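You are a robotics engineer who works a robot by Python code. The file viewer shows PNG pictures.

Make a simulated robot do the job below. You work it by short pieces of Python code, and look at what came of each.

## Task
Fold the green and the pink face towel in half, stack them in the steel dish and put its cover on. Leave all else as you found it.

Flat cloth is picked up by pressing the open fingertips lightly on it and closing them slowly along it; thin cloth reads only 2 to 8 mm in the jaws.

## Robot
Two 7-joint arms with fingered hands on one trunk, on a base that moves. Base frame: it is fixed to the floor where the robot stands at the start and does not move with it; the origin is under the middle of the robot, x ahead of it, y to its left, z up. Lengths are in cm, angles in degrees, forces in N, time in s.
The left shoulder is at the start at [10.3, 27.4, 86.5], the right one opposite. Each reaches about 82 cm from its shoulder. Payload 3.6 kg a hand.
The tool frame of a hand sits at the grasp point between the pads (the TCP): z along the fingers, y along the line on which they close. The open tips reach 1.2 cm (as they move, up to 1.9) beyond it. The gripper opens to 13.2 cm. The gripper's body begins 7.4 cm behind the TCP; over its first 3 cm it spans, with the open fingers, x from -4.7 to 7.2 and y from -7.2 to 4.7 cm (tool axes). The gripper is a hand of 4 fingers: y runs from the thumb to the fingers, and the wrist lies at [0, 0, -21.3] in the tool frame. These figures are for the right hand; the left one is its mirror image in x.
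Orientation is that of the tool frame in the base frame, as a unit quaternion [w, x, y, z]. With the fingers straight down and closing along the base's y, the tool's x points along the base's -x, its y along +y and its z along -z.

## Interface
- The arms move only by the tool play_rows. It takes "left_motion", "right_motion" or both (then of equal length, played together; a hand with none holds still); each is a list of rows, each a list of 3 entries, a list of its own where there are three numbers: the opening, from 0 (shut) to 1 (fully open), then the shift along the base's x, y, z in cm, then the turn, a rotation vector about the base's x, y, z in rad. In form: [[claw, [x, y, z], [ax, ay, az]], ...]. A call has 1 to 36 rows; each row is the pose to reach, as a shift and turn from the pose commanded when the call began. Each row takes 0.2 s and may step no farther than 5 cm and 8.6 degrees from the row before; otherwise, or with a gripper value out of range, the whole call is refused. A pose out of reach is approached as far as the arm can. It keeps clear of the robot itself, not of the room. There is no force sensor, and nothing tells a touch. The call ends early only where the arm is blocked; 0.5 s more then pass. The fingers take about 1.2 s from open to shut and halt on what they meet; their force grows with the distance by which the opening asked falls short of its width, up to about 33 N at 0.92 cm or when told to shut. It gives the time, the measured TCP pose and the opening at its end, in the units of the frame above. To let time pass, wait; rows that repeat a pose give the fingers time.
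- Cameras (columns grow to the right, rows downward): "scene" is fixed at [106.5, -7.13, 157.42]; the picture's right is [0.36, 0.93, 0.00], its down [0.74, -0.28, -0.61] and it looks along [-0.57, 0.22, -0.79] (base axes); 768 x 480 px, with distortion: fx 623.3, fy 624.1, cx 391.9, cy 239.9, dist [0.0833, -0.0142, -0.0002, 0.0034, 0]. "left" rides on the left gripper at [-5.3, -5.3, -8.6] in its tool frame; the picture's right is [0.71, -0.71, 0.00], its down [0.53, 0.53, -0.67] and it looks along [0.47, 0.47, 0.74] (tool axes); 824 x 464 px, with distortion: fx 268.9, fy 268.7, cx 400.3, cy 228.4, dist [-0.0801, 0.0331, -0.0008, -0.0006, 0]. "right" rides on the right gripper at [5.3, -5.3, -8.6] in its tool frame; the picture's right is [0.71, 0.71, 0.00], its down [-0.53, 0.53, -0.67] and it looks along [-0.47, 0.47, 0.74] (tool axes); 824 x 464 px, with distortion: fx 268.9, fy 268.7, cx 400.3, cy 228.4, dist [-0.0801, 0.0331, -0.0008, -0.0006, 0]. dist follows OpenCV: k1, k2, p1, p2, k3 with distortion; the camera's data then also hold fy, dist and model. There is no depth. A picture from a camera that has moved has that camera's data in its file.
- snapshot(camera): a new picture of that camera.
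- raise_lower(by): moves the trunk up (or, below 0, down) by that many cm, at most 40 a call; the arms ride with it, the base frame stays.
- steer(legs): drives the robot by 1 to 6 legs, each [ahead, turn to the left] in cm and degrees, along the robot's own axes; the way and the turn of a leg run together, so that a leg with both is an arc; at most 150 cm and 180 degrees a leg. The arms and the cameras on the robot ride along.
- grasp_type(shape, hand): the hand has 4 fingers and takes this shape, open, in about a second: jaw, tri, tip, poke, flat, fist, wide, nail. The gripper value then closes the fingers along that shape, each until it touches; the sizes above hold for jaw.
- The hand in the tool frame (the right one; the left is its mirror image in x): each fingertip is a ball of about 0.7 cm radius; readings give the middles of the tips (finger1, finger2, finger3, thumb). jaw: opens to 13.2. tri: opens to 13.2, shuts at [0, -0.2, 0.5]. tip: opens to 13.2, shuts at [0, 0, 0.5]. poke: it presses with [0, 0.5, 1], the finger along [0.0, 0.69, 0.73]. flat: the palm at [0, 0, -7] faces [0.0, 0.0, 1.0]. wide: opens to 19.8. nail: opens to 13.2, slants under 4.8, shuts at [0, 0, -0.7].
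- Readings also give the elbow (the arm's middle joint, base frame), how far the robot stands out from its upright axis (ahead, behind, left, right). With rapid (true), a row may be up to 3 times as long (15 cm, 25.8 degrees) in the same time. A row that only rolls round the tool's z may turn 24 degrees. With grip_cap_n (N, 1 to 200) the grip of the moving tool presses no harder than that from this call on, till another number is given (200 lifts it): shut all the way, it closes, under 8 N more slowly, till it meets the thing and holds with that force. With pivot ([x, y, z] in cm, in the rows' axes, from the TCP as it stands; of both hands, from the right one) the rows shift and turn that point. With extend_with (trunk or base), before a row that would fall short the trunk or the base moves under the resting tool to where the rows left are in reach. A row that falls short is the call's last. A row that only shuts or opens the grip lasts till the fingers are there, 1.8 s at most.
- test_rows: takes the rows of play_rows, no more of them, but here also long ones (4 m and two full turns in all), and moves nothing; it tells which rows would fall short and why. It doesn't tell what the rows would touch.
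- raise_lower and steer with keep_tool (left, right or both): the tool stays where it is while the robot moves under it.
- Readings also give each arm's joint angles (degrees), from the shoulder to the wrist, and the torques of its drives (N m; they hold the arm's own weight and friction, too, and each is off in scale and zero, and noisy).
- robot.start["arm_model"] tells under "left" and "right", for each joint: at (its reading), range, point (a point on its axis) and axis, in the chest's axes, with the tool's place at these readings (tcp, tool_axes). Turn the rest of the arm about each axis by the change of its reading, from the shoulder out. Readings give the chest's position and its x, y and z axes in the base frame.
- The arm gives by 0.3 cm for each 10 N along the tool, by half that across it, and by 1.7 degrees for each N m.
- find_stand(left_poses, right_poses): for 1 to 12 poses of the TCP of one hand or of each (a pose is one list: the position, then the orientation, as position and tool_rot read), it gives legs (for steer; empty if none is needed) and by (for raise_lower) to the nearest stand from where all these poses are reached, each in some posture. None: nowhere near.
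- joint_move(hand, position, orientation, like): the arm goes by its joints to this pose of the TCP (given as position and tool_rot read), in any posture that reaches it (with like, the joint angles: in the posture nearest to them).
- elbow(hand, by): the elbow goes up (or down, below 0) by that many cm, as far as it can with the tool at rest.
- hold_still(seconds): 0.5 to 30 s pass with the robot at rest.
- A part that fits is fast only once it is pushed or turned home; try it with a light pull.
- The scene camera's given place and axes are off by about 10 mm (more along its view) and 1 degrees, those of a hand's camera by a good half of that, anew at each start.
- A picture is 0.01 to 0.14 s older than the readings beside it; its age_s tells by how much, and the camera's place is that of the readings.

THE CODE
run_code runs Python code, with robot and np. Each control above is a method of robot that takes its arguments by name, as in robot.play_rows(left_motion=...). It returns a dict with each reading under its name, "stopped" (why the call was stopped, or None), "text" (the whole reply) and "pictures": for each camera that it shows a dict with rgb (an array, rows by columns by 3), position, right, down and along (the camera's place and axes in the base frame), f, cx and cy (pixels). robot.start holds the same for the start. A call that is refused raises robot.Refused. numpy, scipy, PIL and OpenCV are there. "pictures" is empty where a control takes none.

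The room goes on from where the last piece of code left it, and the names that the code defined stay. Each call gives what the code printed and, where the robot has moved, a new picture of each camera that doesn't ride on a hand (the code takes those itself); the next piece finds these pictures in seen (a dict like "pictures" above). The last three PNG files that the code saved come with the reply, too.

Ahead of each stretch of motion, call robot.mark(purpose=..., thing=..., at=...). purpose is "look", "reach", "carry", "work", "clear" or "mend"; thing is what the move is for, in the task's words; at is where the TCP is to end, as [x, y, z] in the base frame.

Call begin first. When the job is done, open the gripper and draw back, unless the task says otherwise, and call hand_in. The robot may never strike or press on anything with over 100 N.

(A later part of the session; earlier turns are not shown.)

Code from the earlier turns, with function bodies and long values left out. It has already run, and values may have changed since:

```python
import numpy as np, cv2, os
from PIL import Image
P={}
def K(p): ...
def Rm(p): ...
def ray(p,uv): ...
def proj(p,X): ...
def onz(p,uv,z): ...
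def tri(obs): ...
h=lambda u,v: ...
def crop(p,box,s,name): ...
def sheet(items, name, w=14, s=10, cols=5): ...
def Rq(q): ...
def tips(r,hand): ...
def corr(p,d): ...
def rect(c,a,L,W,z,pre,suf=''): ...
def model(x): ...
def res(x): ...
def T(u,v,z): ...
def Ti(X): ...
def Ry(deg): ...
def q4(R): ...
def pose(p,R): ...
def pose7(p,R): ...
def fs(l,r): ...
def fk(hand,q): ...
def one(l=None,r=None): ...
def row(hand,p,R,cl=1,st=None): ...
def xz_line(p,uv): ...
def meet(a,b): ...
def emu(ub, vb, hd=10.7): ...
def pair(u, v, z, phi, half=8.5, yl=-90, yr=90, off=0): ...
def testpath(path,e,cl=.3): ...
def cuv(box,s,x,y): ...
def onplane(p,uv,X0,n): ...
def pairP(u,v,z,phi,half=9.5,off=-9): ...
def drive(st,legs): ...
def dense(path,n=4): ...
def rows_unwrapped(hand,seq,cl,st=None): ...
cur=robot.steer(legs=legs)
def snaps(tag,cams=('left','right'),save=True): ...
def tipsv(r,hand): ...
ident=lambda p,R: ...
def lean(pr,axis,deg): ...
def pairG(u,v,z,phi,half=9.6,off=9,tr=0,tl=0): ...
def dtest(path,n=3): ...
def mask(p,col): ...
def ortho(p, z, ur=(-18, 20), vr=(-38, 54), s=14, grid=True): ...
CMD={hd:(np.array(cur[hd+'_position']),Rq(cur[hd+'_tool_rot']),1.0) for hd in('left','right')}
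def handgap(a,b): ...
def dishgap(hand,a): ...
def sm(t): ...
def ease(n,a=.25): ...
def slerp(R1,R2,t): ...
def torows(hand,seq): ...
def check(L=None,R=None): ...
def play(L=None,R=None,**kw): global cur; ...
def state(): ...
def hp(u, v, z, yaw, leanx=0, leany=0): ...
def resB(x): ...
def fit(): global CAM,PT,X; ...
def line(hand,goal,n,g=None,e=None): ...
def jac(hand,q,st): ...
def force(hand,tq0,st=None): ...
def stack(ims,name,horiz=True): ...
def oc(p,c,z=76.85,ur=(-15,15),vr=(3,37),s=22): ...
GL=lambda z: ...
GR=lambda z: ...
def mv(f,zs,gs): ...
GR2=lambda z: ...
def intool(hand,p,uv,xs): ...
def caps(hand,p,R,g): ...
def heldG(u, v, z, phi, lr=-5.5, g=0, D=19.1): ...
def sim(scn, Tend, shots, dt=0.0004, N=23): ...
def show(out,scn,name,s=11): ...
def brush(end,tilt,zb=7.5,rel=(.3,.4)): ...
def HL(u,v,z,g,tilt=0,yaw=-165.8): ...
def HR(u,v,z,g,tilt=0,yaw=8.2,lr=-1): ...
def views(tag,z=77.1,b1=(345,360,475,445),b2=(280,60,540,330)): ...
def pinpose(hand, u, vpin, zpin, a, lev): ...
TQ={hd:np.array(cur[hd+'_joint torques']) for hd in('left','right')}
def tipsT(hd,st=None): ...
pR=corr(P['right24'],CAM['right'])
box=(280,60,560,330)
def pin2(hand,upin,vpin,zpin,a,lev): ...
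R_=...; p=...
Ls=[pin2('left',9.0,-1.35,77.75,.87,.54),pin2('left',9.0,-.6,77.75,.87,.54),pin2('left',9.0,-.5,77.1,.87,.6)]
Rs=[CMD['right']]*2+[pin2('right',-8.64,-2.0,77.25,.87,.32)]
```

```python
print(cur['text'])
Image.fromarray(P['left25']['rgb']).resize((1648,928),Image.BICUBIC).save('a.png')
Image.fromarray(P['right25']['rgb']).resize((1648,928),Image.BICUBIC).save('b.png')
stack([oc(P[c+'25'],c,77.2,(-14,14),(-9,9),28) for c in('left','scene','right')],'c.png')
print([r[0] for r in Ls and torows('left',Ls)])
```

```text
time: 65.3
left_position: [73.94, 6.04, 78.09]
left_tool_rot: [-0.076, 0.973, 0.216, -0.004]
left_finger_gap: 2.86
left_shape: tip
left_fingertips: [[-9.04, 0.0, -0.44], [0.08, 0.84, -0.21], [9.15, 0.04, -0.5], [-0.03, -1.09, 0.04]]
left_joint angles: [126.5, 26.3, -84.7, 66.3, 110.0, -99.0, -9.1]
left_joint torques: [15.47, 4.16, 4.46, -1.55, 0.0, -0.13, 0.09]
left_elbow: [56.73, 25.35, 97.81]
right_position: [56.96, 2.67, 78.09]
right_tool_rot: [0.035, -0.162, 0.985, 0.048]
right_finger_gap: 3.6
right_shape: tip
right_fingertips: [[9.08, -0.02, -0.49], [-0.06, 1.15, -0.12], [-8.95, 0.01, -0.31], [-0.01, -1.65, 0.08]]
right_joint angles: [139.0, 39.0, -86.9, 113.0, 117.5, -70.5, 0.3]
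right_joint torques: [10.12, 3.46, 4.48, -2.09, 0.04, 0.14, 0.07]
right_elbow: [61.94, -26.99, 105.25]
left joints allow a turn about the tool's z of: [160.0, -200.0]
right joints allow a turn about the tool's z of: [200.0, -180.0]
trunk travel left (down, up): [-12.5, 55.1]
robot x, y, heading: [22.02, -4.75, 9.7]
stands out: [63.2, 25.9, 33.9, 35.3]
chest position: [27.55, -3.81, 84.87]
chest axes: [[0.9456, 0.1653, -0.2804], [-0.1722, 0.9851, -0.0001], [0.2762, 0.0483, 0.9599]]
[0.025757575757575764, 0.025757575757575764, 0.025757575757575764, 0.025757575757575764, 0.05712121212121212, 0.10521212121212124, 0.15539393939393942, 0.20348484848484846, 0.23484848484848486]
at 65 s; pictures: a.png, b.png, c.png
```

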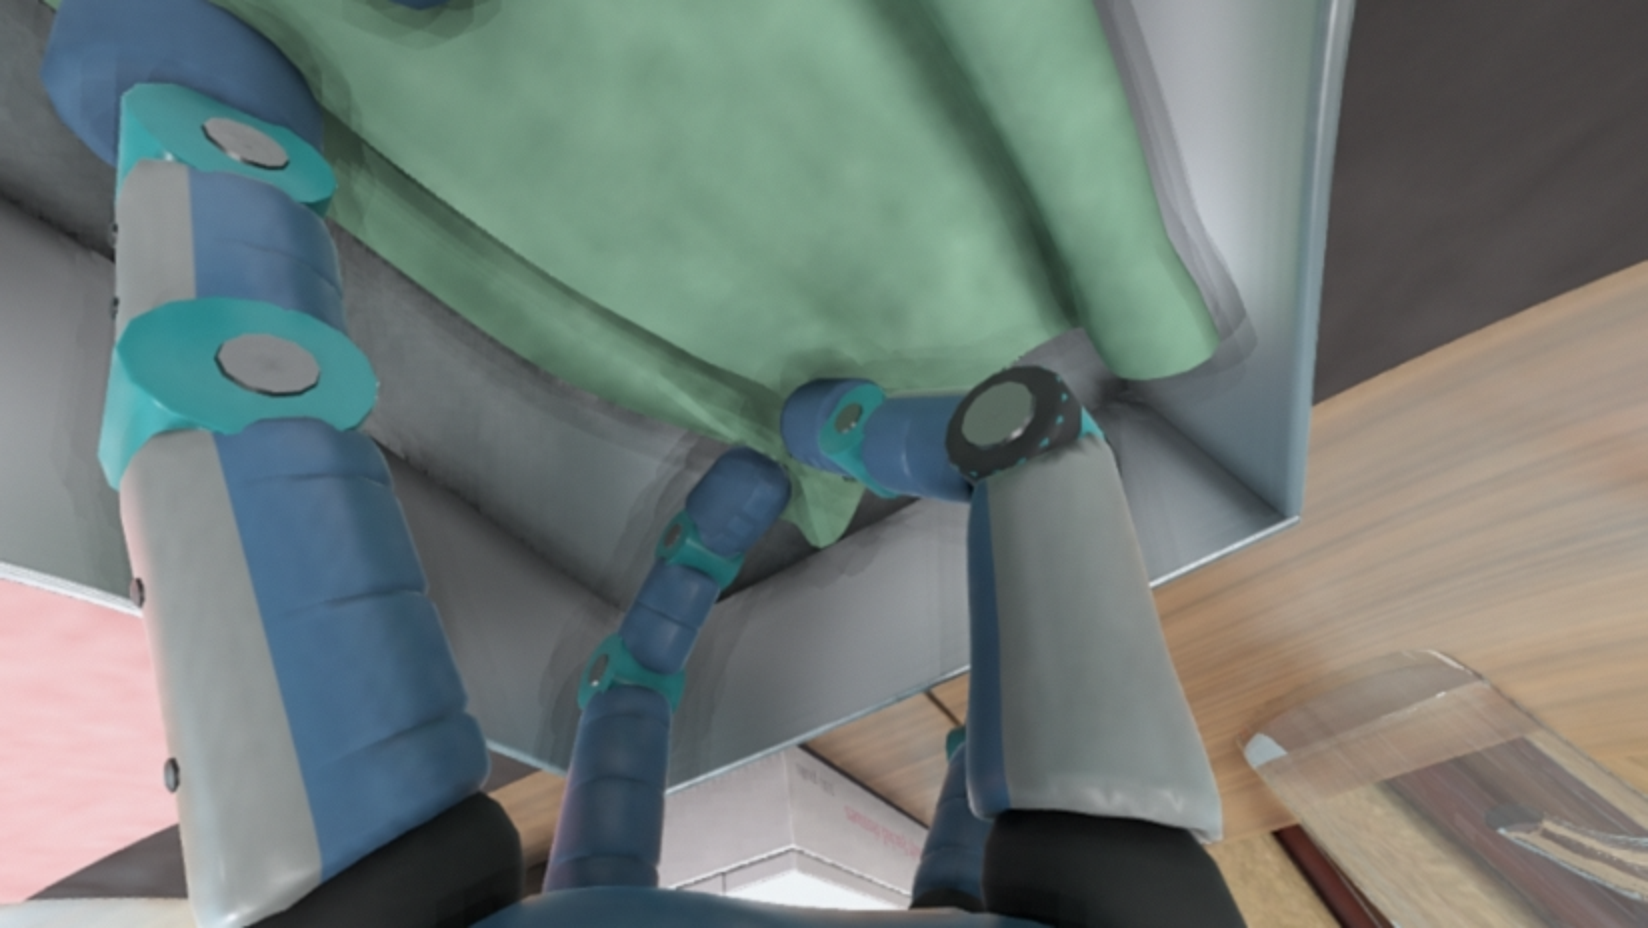

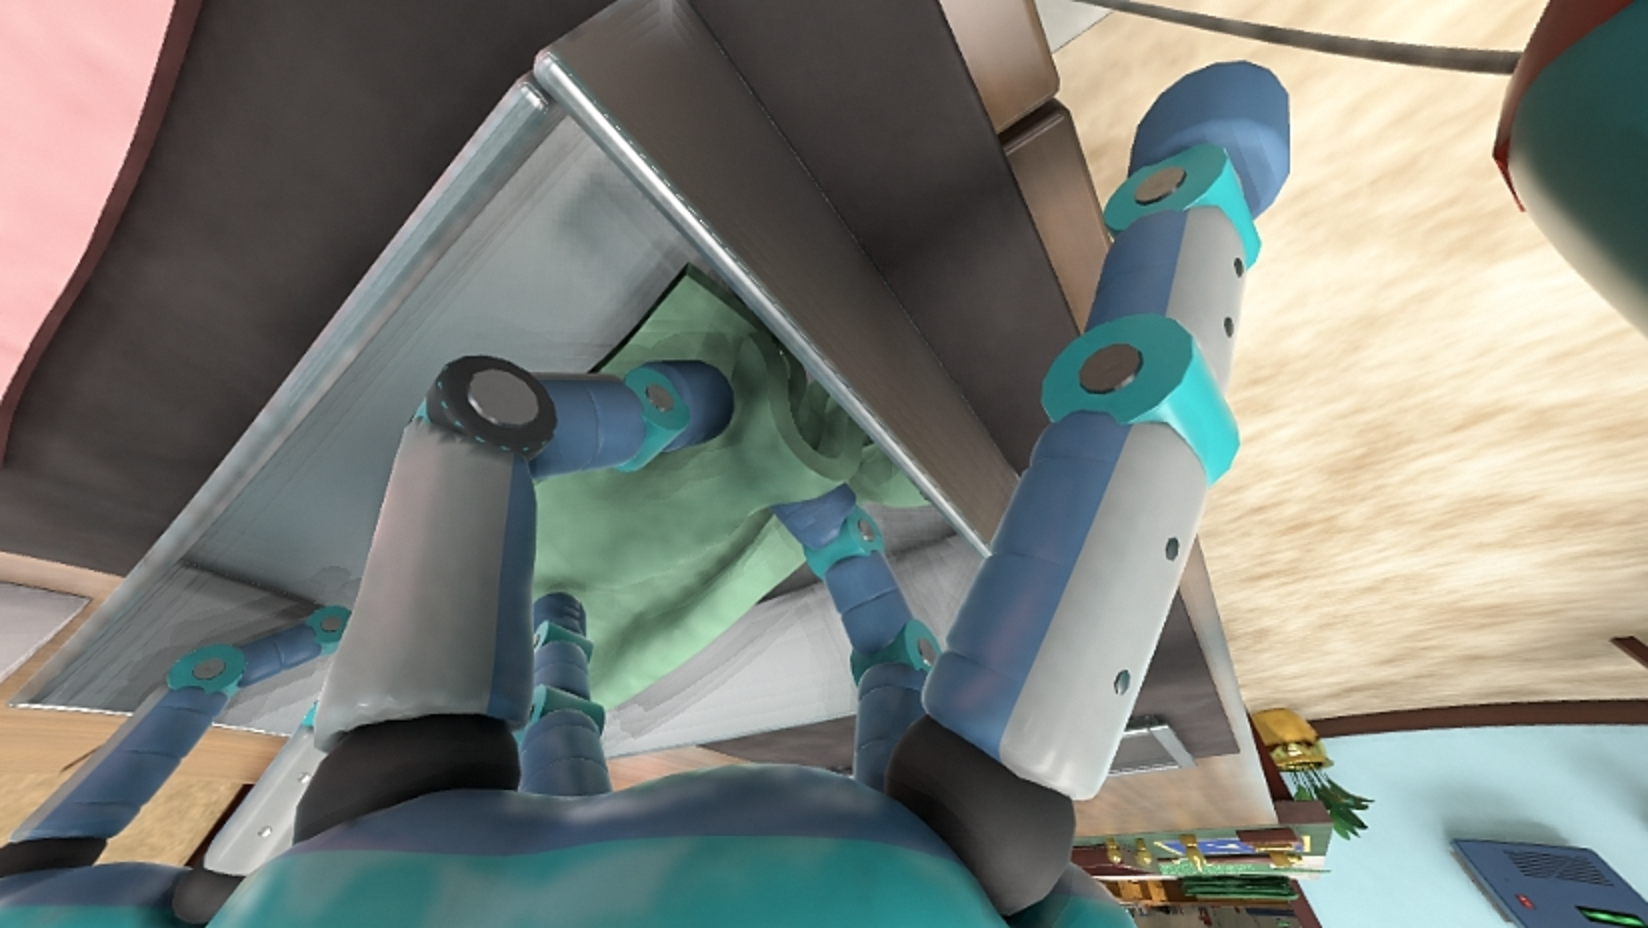

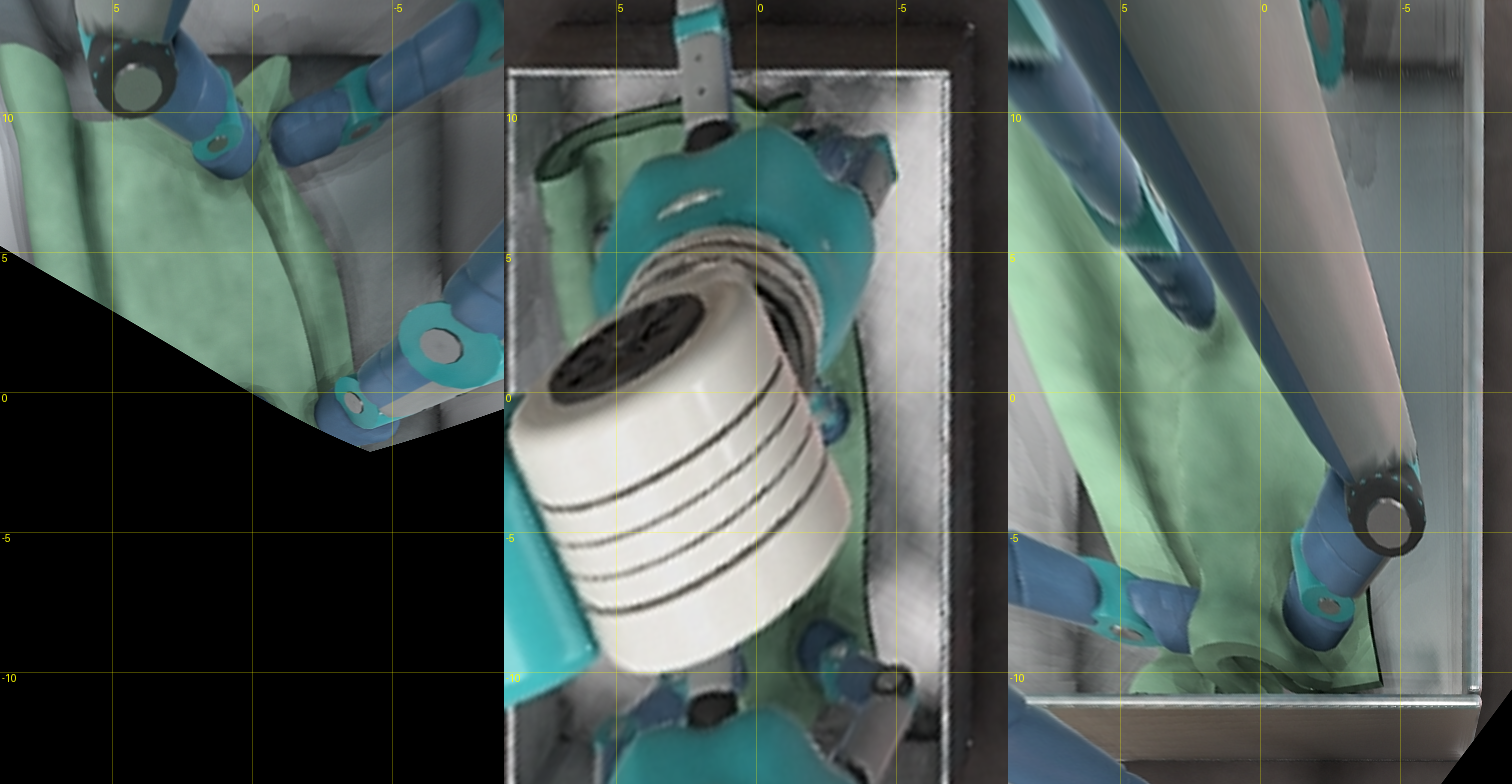

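```python
Ls=[pin2('left',9.0,-2.7,77.9,2.9,.7),pin2('left',8.9,-1.8,78.6,2.9,.6),pin2('left',8.6,-.2,78.6,1.9,.45)]
check(Ls,None)
play(Ls,None)
o=snaps('26',('left','right','scene'),save=False)
Image.fromarray(P['left26']['rgb']).resize((1648,928),Image.BICUBIC).save('a.png')
crop(P['right26'],(260,60,580,330),4,'b.png')
stack([oc(P[c+'26'],c,77.2,(-14,14),(-9,9),28) for c in('left','scene','right')],'c.png')
```

```text
left step 1.13 2.0 dish gap [1.5 1.7 1.5]
hand gap [ 1.   0.  -0.5]
every row is in reach
t 66.5 stopped None
left [ 8.09  1.52 79.56] err [-0.03 -0.06  0.27] [-0.28 -0.01  0.17] gap 2.3 
  tips [[-9.56, 0.02, -0.78], [0.03, 1.89, 0.48], [9.69, 0.01, -0.99], [0.04, -1.95, 0.45]] 
  tq [14.46, 3.94, 4.89, -1.67, -0.05, 0.0, 0.07] q [126.2, 31.6, -82.9, 71.4, 110.6, -98.5, -8.3]
right [-9.13 -0.54 78.28] err [-0.07 -0.05  0.33] [ 0.05 -0.17 -0.06] gap 2.52 
  tips [[9.08, -0.02, -0.49], [0.01, 1.57, 0.43], [-9.04, -0.01, -0.4], [-0.09, -1.75, 0.4]] 
  tq [9.53, 3.74, 3.84, -2.04, 0.09, -0.02, -0.01] q [139.0, 39.1, -86.8, 112.9, 117.7, -70.6, 0.1]
at 67 s; pictures: scene, a.png, b.png, c.png
```

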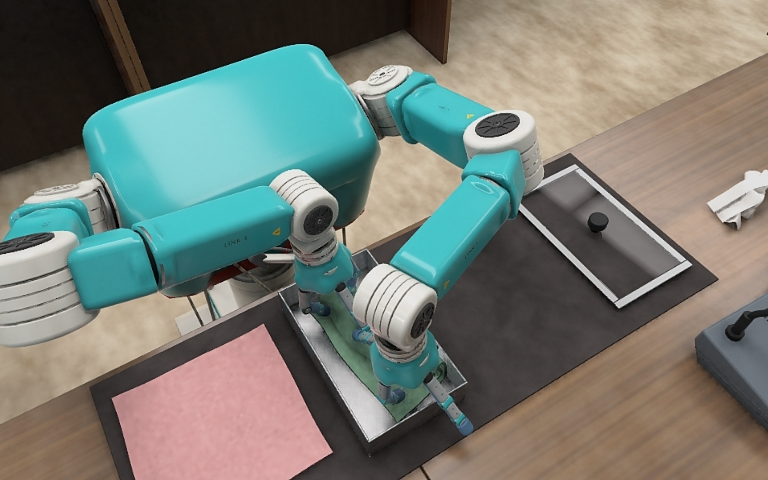

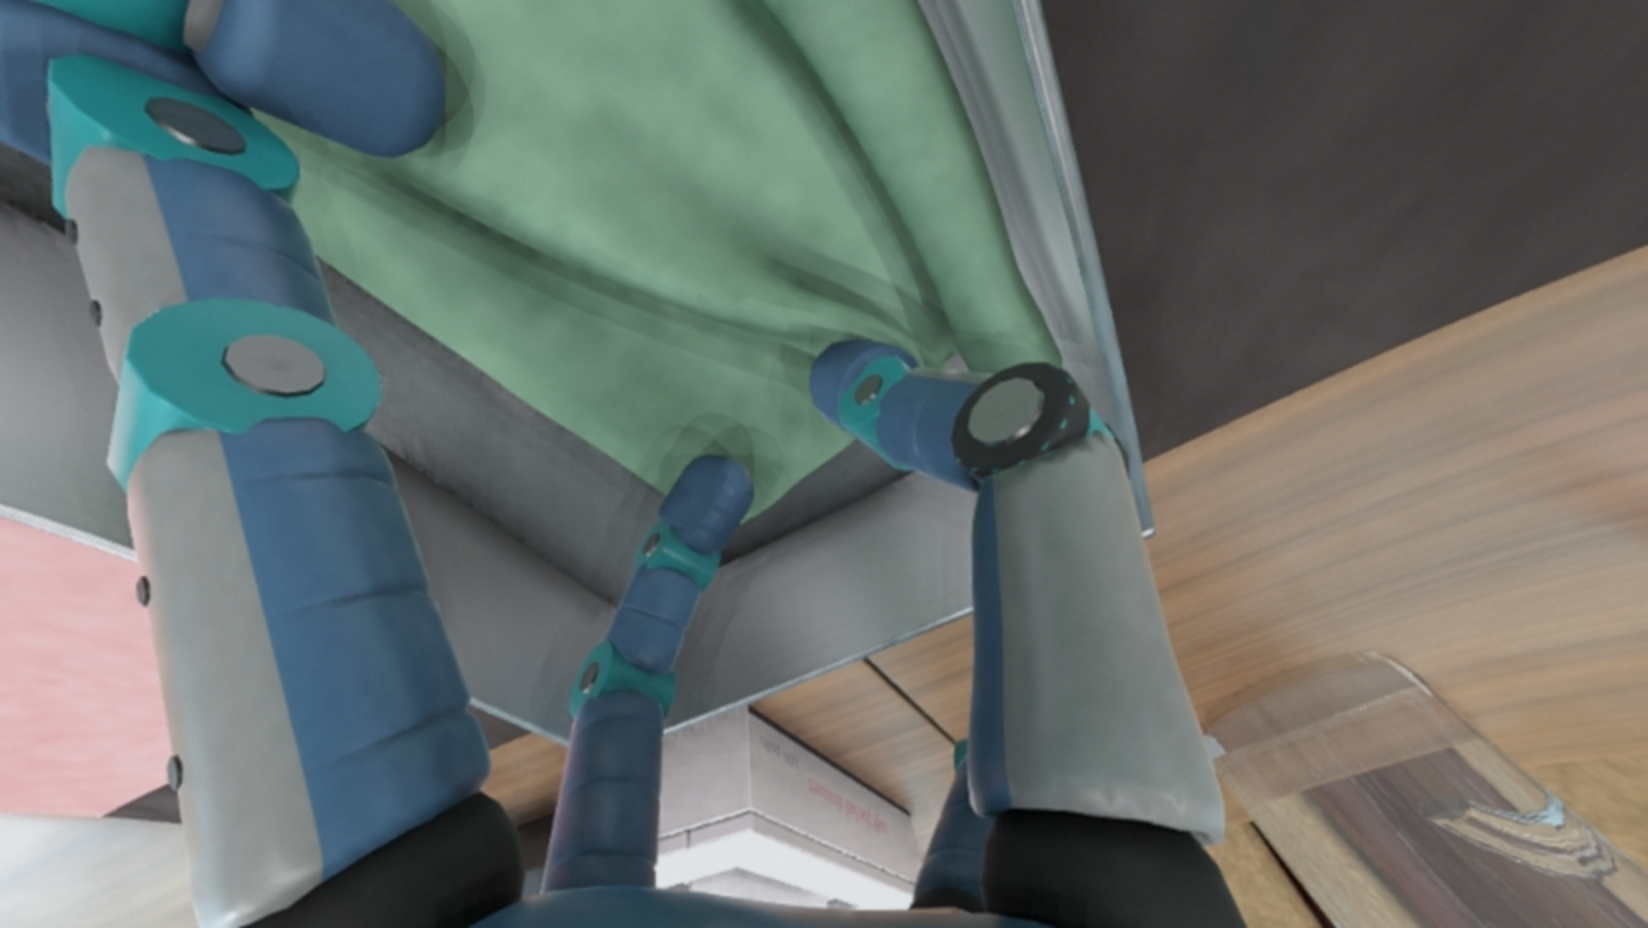

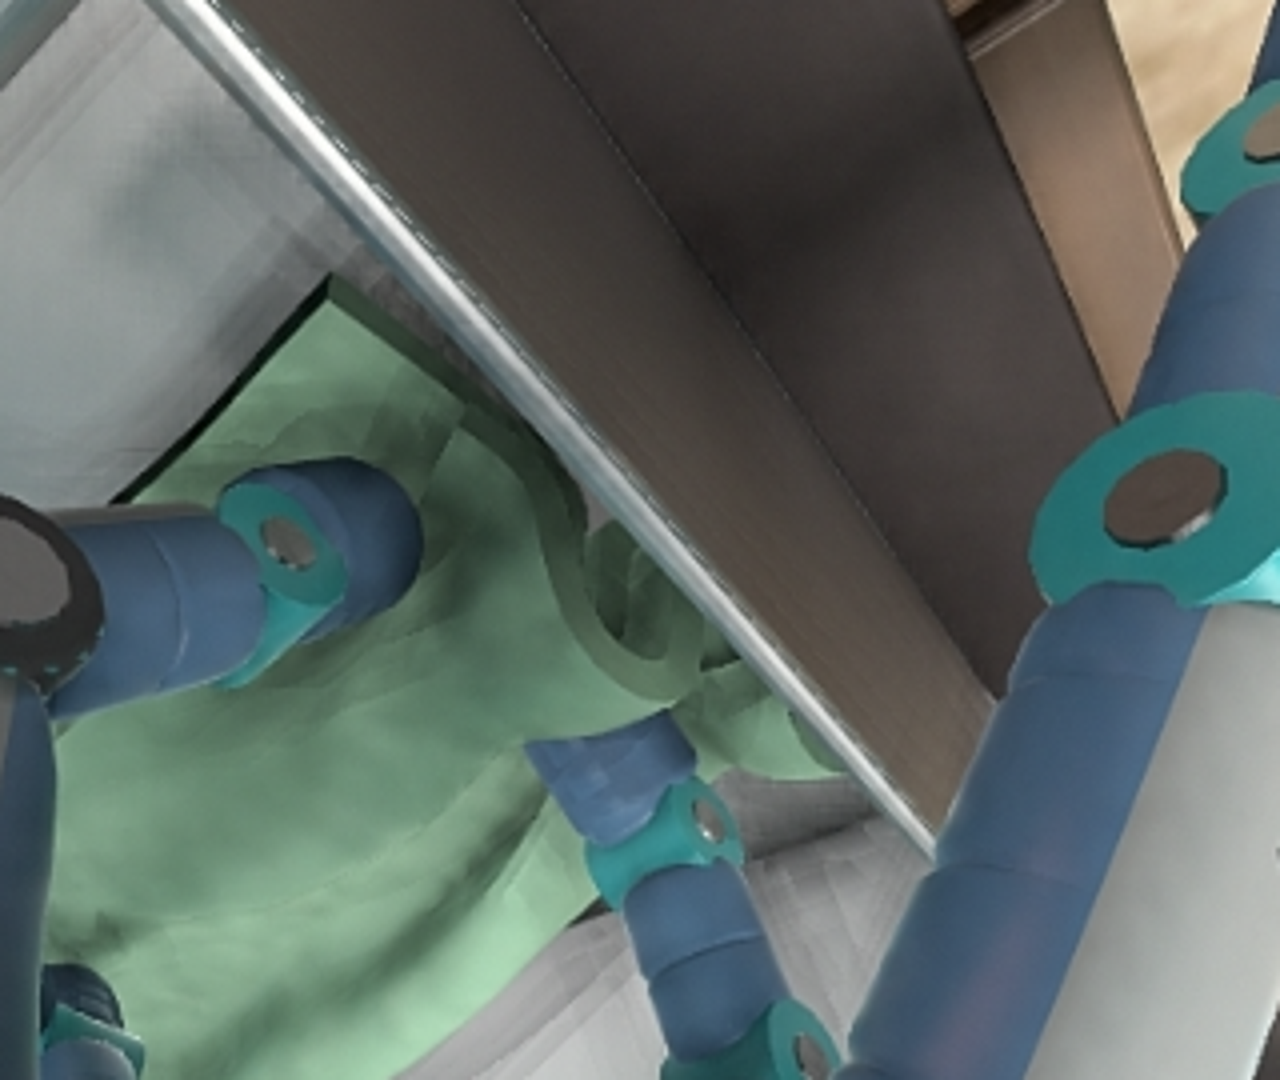

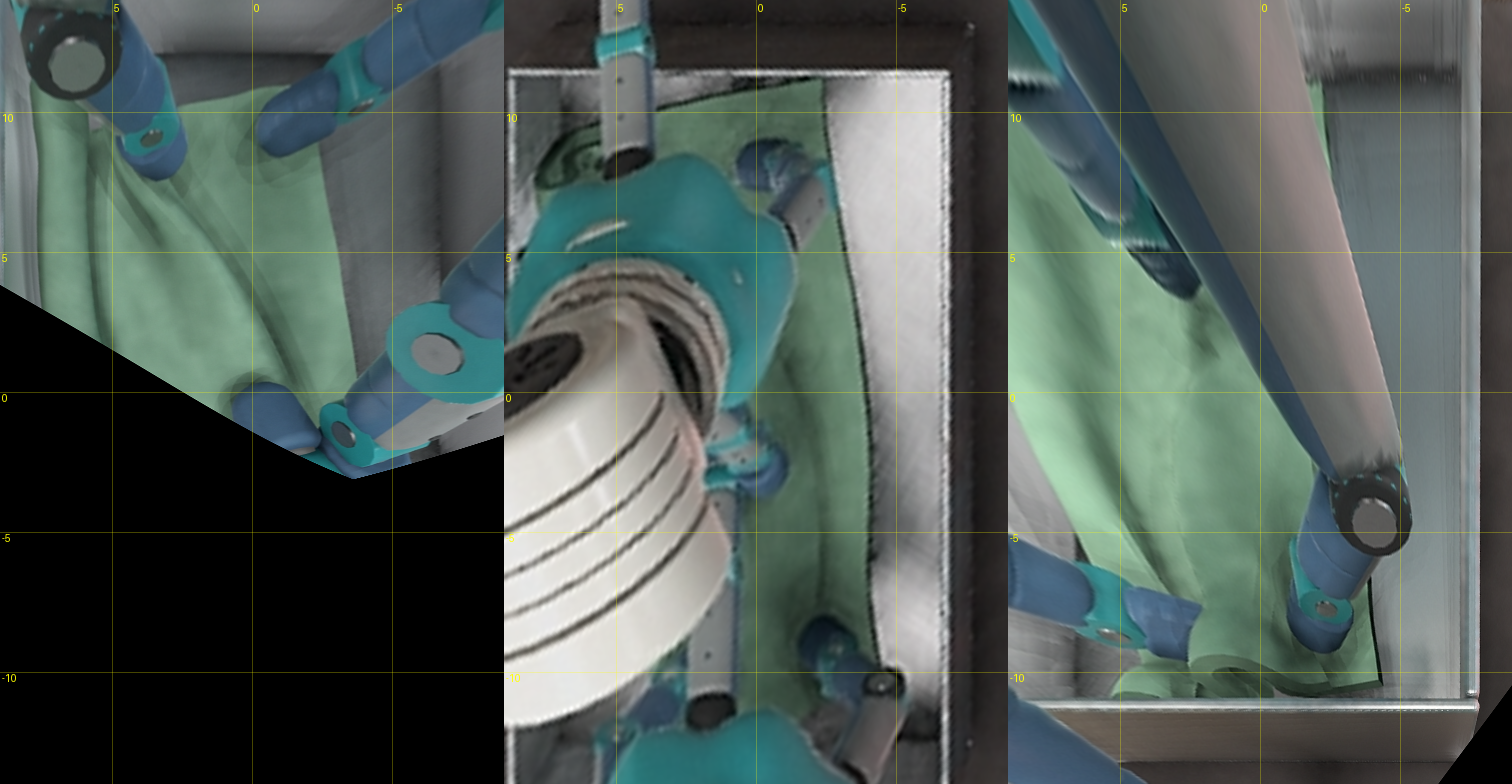

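```python
crop(P['scene26'],(390,345,470,430),14,'a.png')
im=Image.fromarray(P['left26']['rgb']).crop((330,60,560,280)).resize((1380,1320),Image.BICUBIC)
from PIL import ImageOps
a=np.array(im).astype(float);a=np.clip((a-40)*1.7,0,255).astype(np.uint8);Image.fromarray(a).save('b.png')
crop(P['scene26'],(270,240,480,460),6,'c.png')
```

```text
at 67 s; pictures: a.png, b.png, c.png
```

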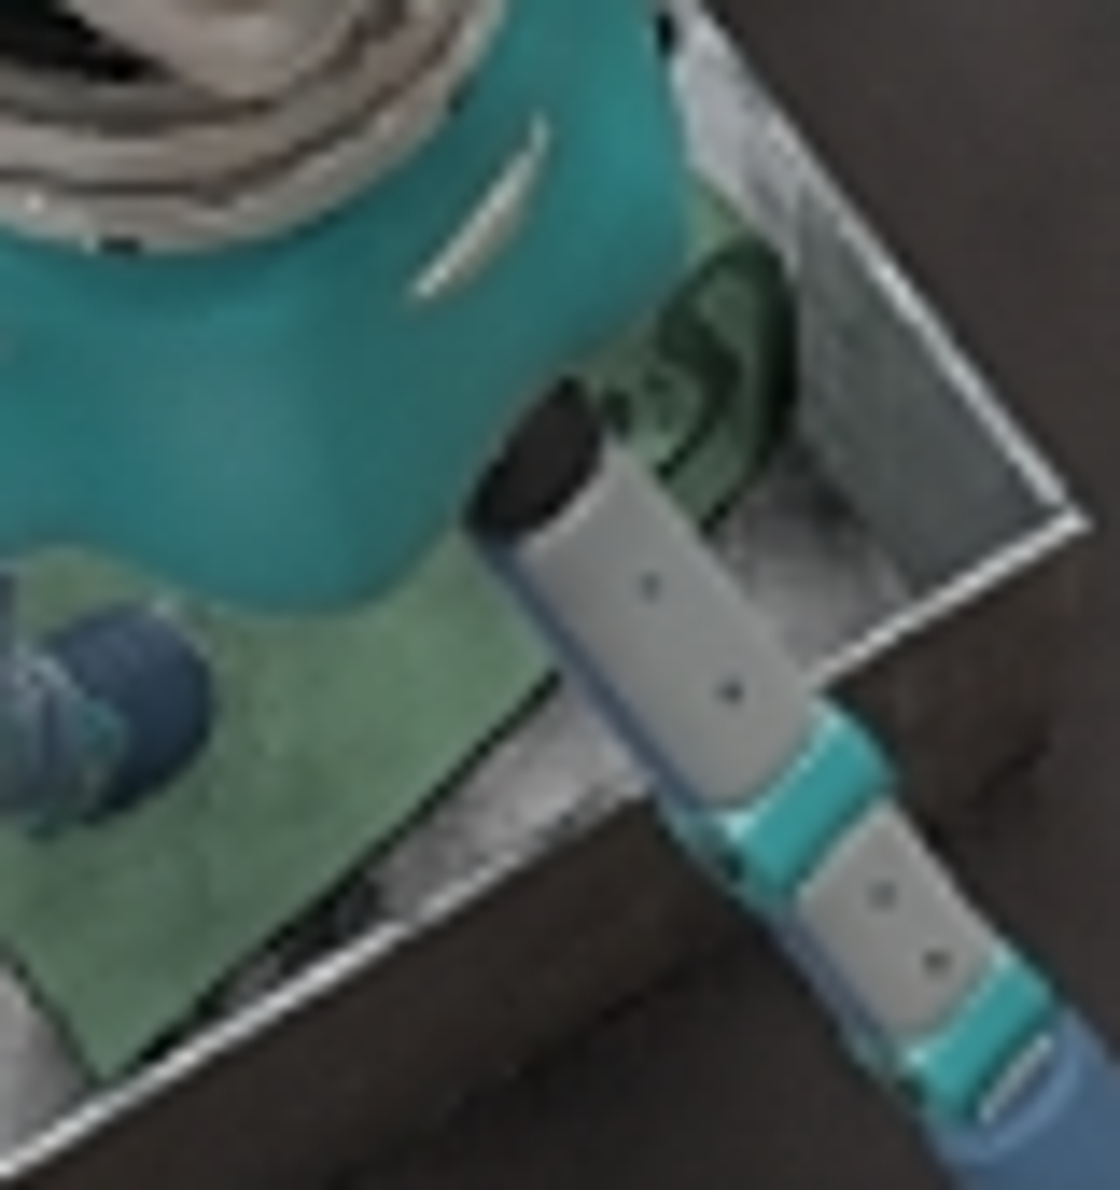

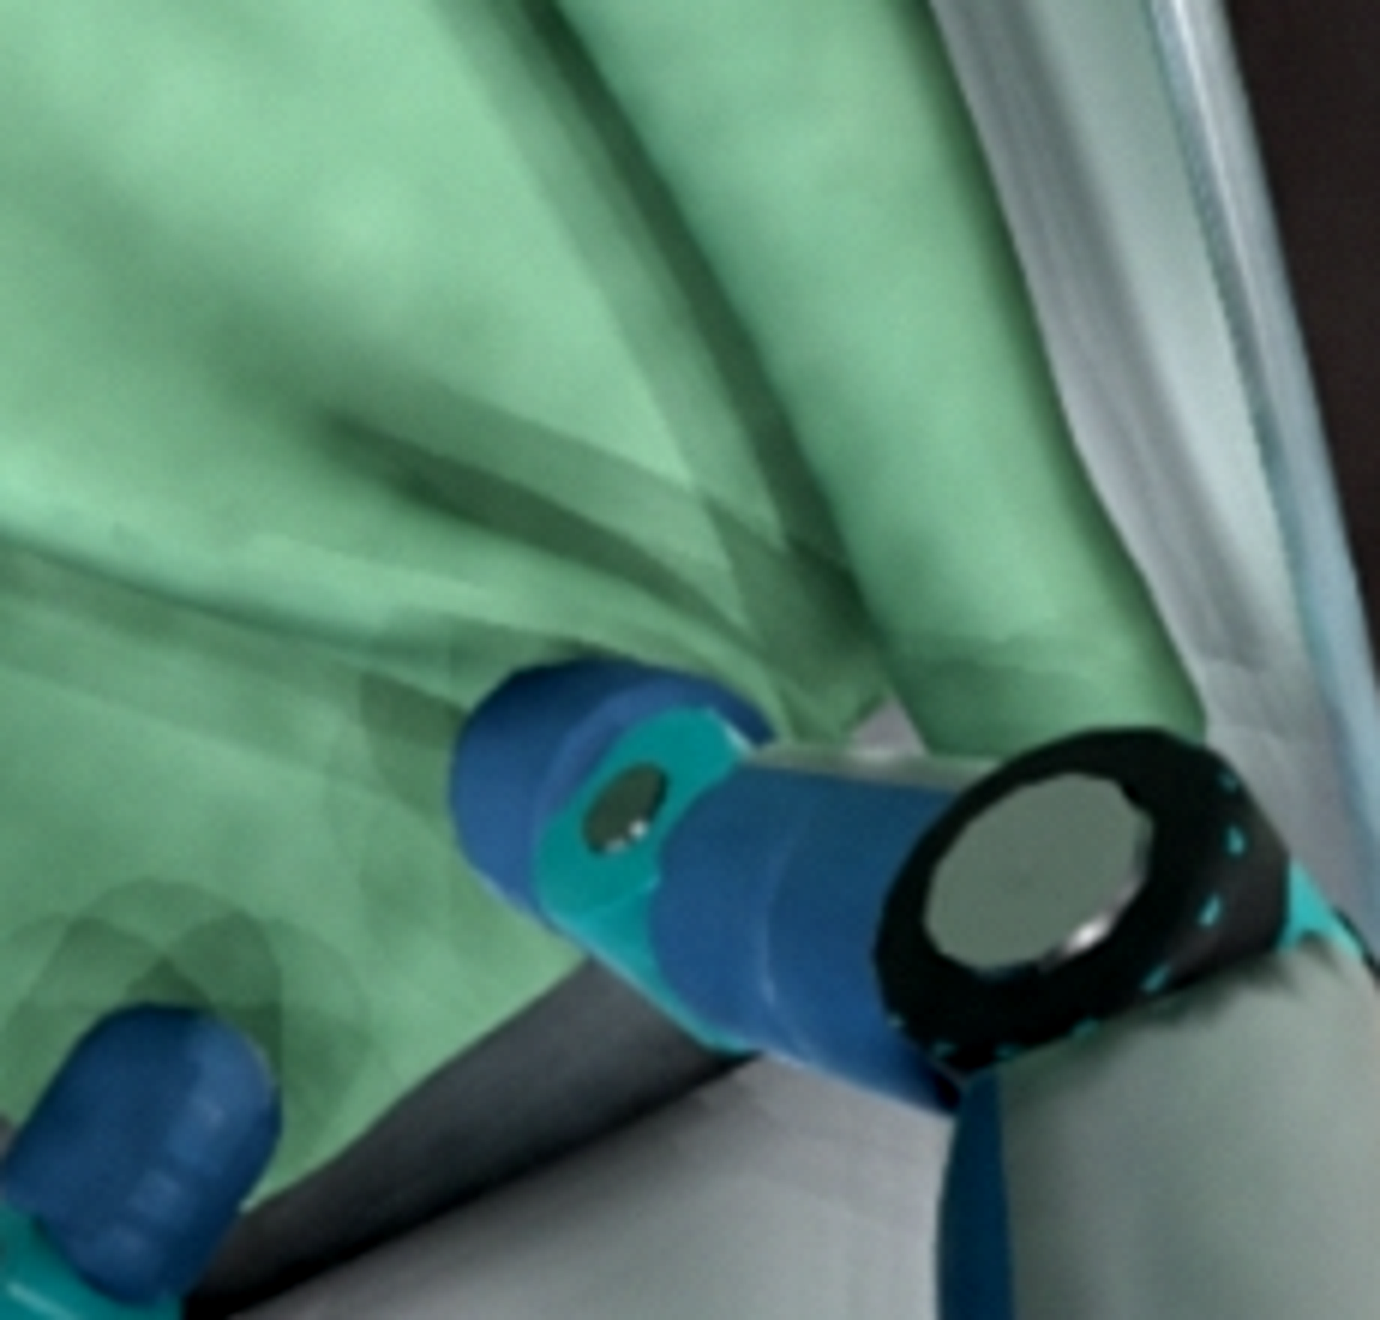

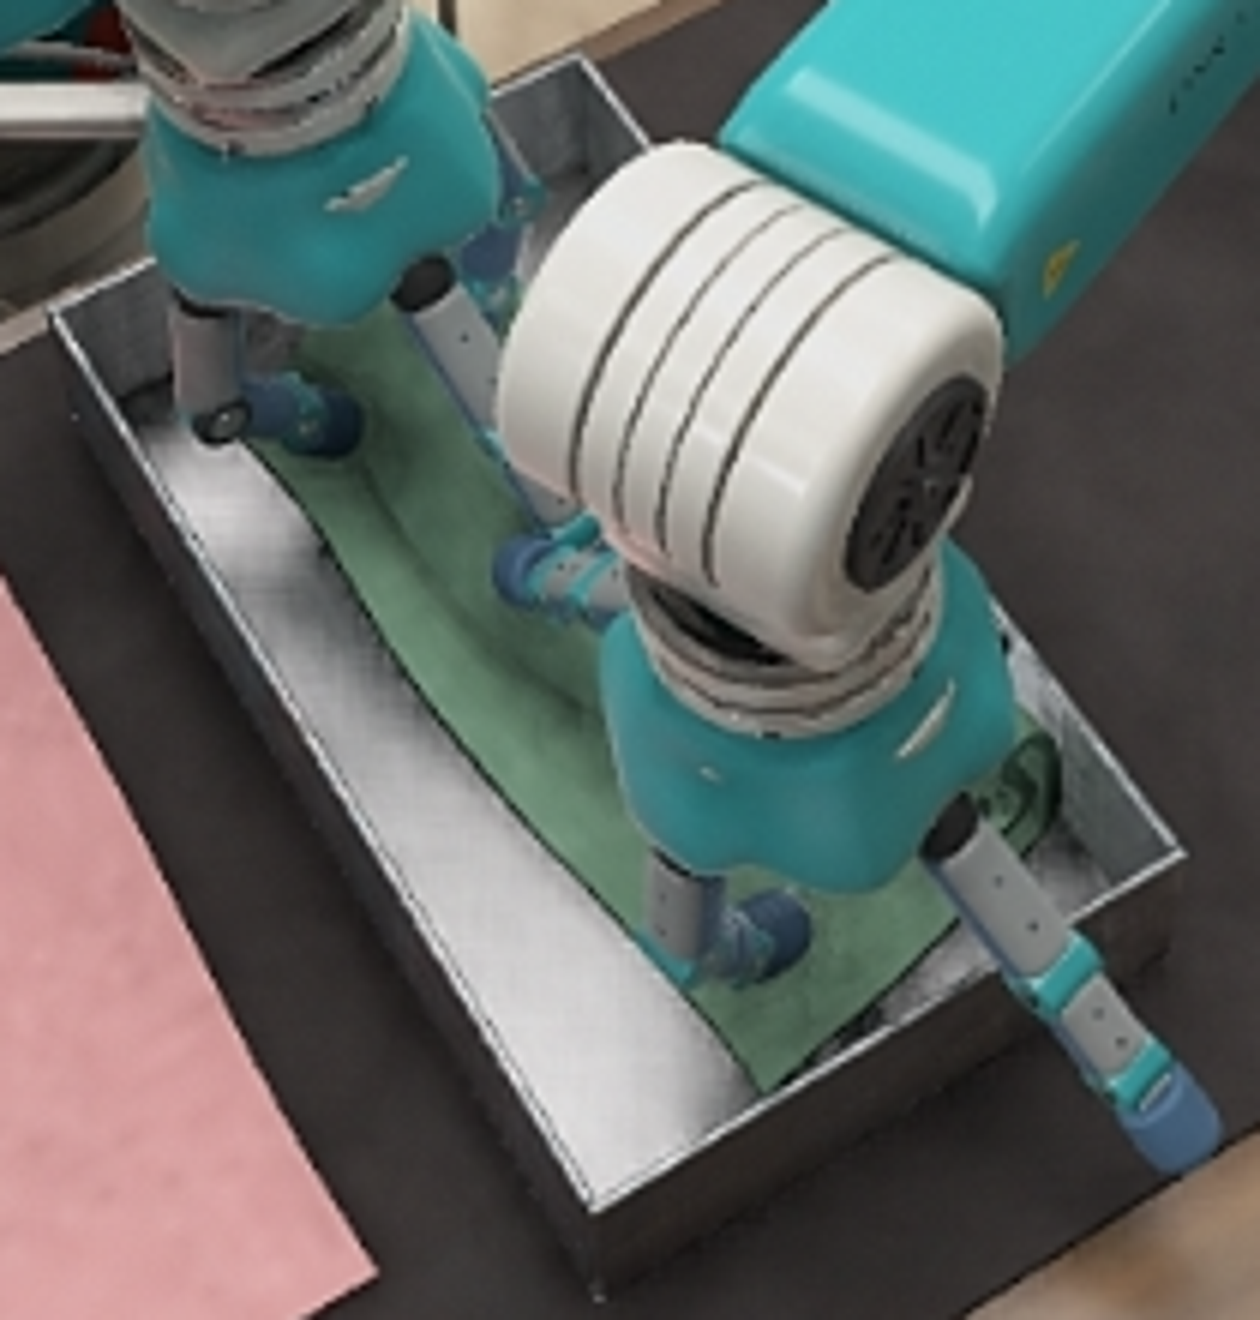

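```python
def enh(p,box,s,lo=None,hi=None):
    im=Image.fromarray(p['rgb']).crop(box);im=im.resize((im.width*s,im.height*s),Image.BICUBIC)
    a=np.array(im).astype(float);lo=40 if lo is None else lo;hi=190 if hi is None else hi
    return Image.fromarray(np.clip((a-lo)*255/(hi-lo),0,255).astype(np.uint8))
stack([enh(P['left25'],(130,20,480,280),3),enh(P['left26'],(130,20,480,280),3)],'a.png',horiz=False)
stack([enh(P['scene25'],(300,290,400,400),8,20,150),enh(P['scene26'],(300,290,400,400),8,20,150)],'b.png')
stack([enh(P['right25'],(260,120,480,370),4,20,190),enh(P['right26'],(260,120,480,370),4,20,190)],'c.png')
```

```text
at 67 s; pictures: a.png, b.png, c.png
```

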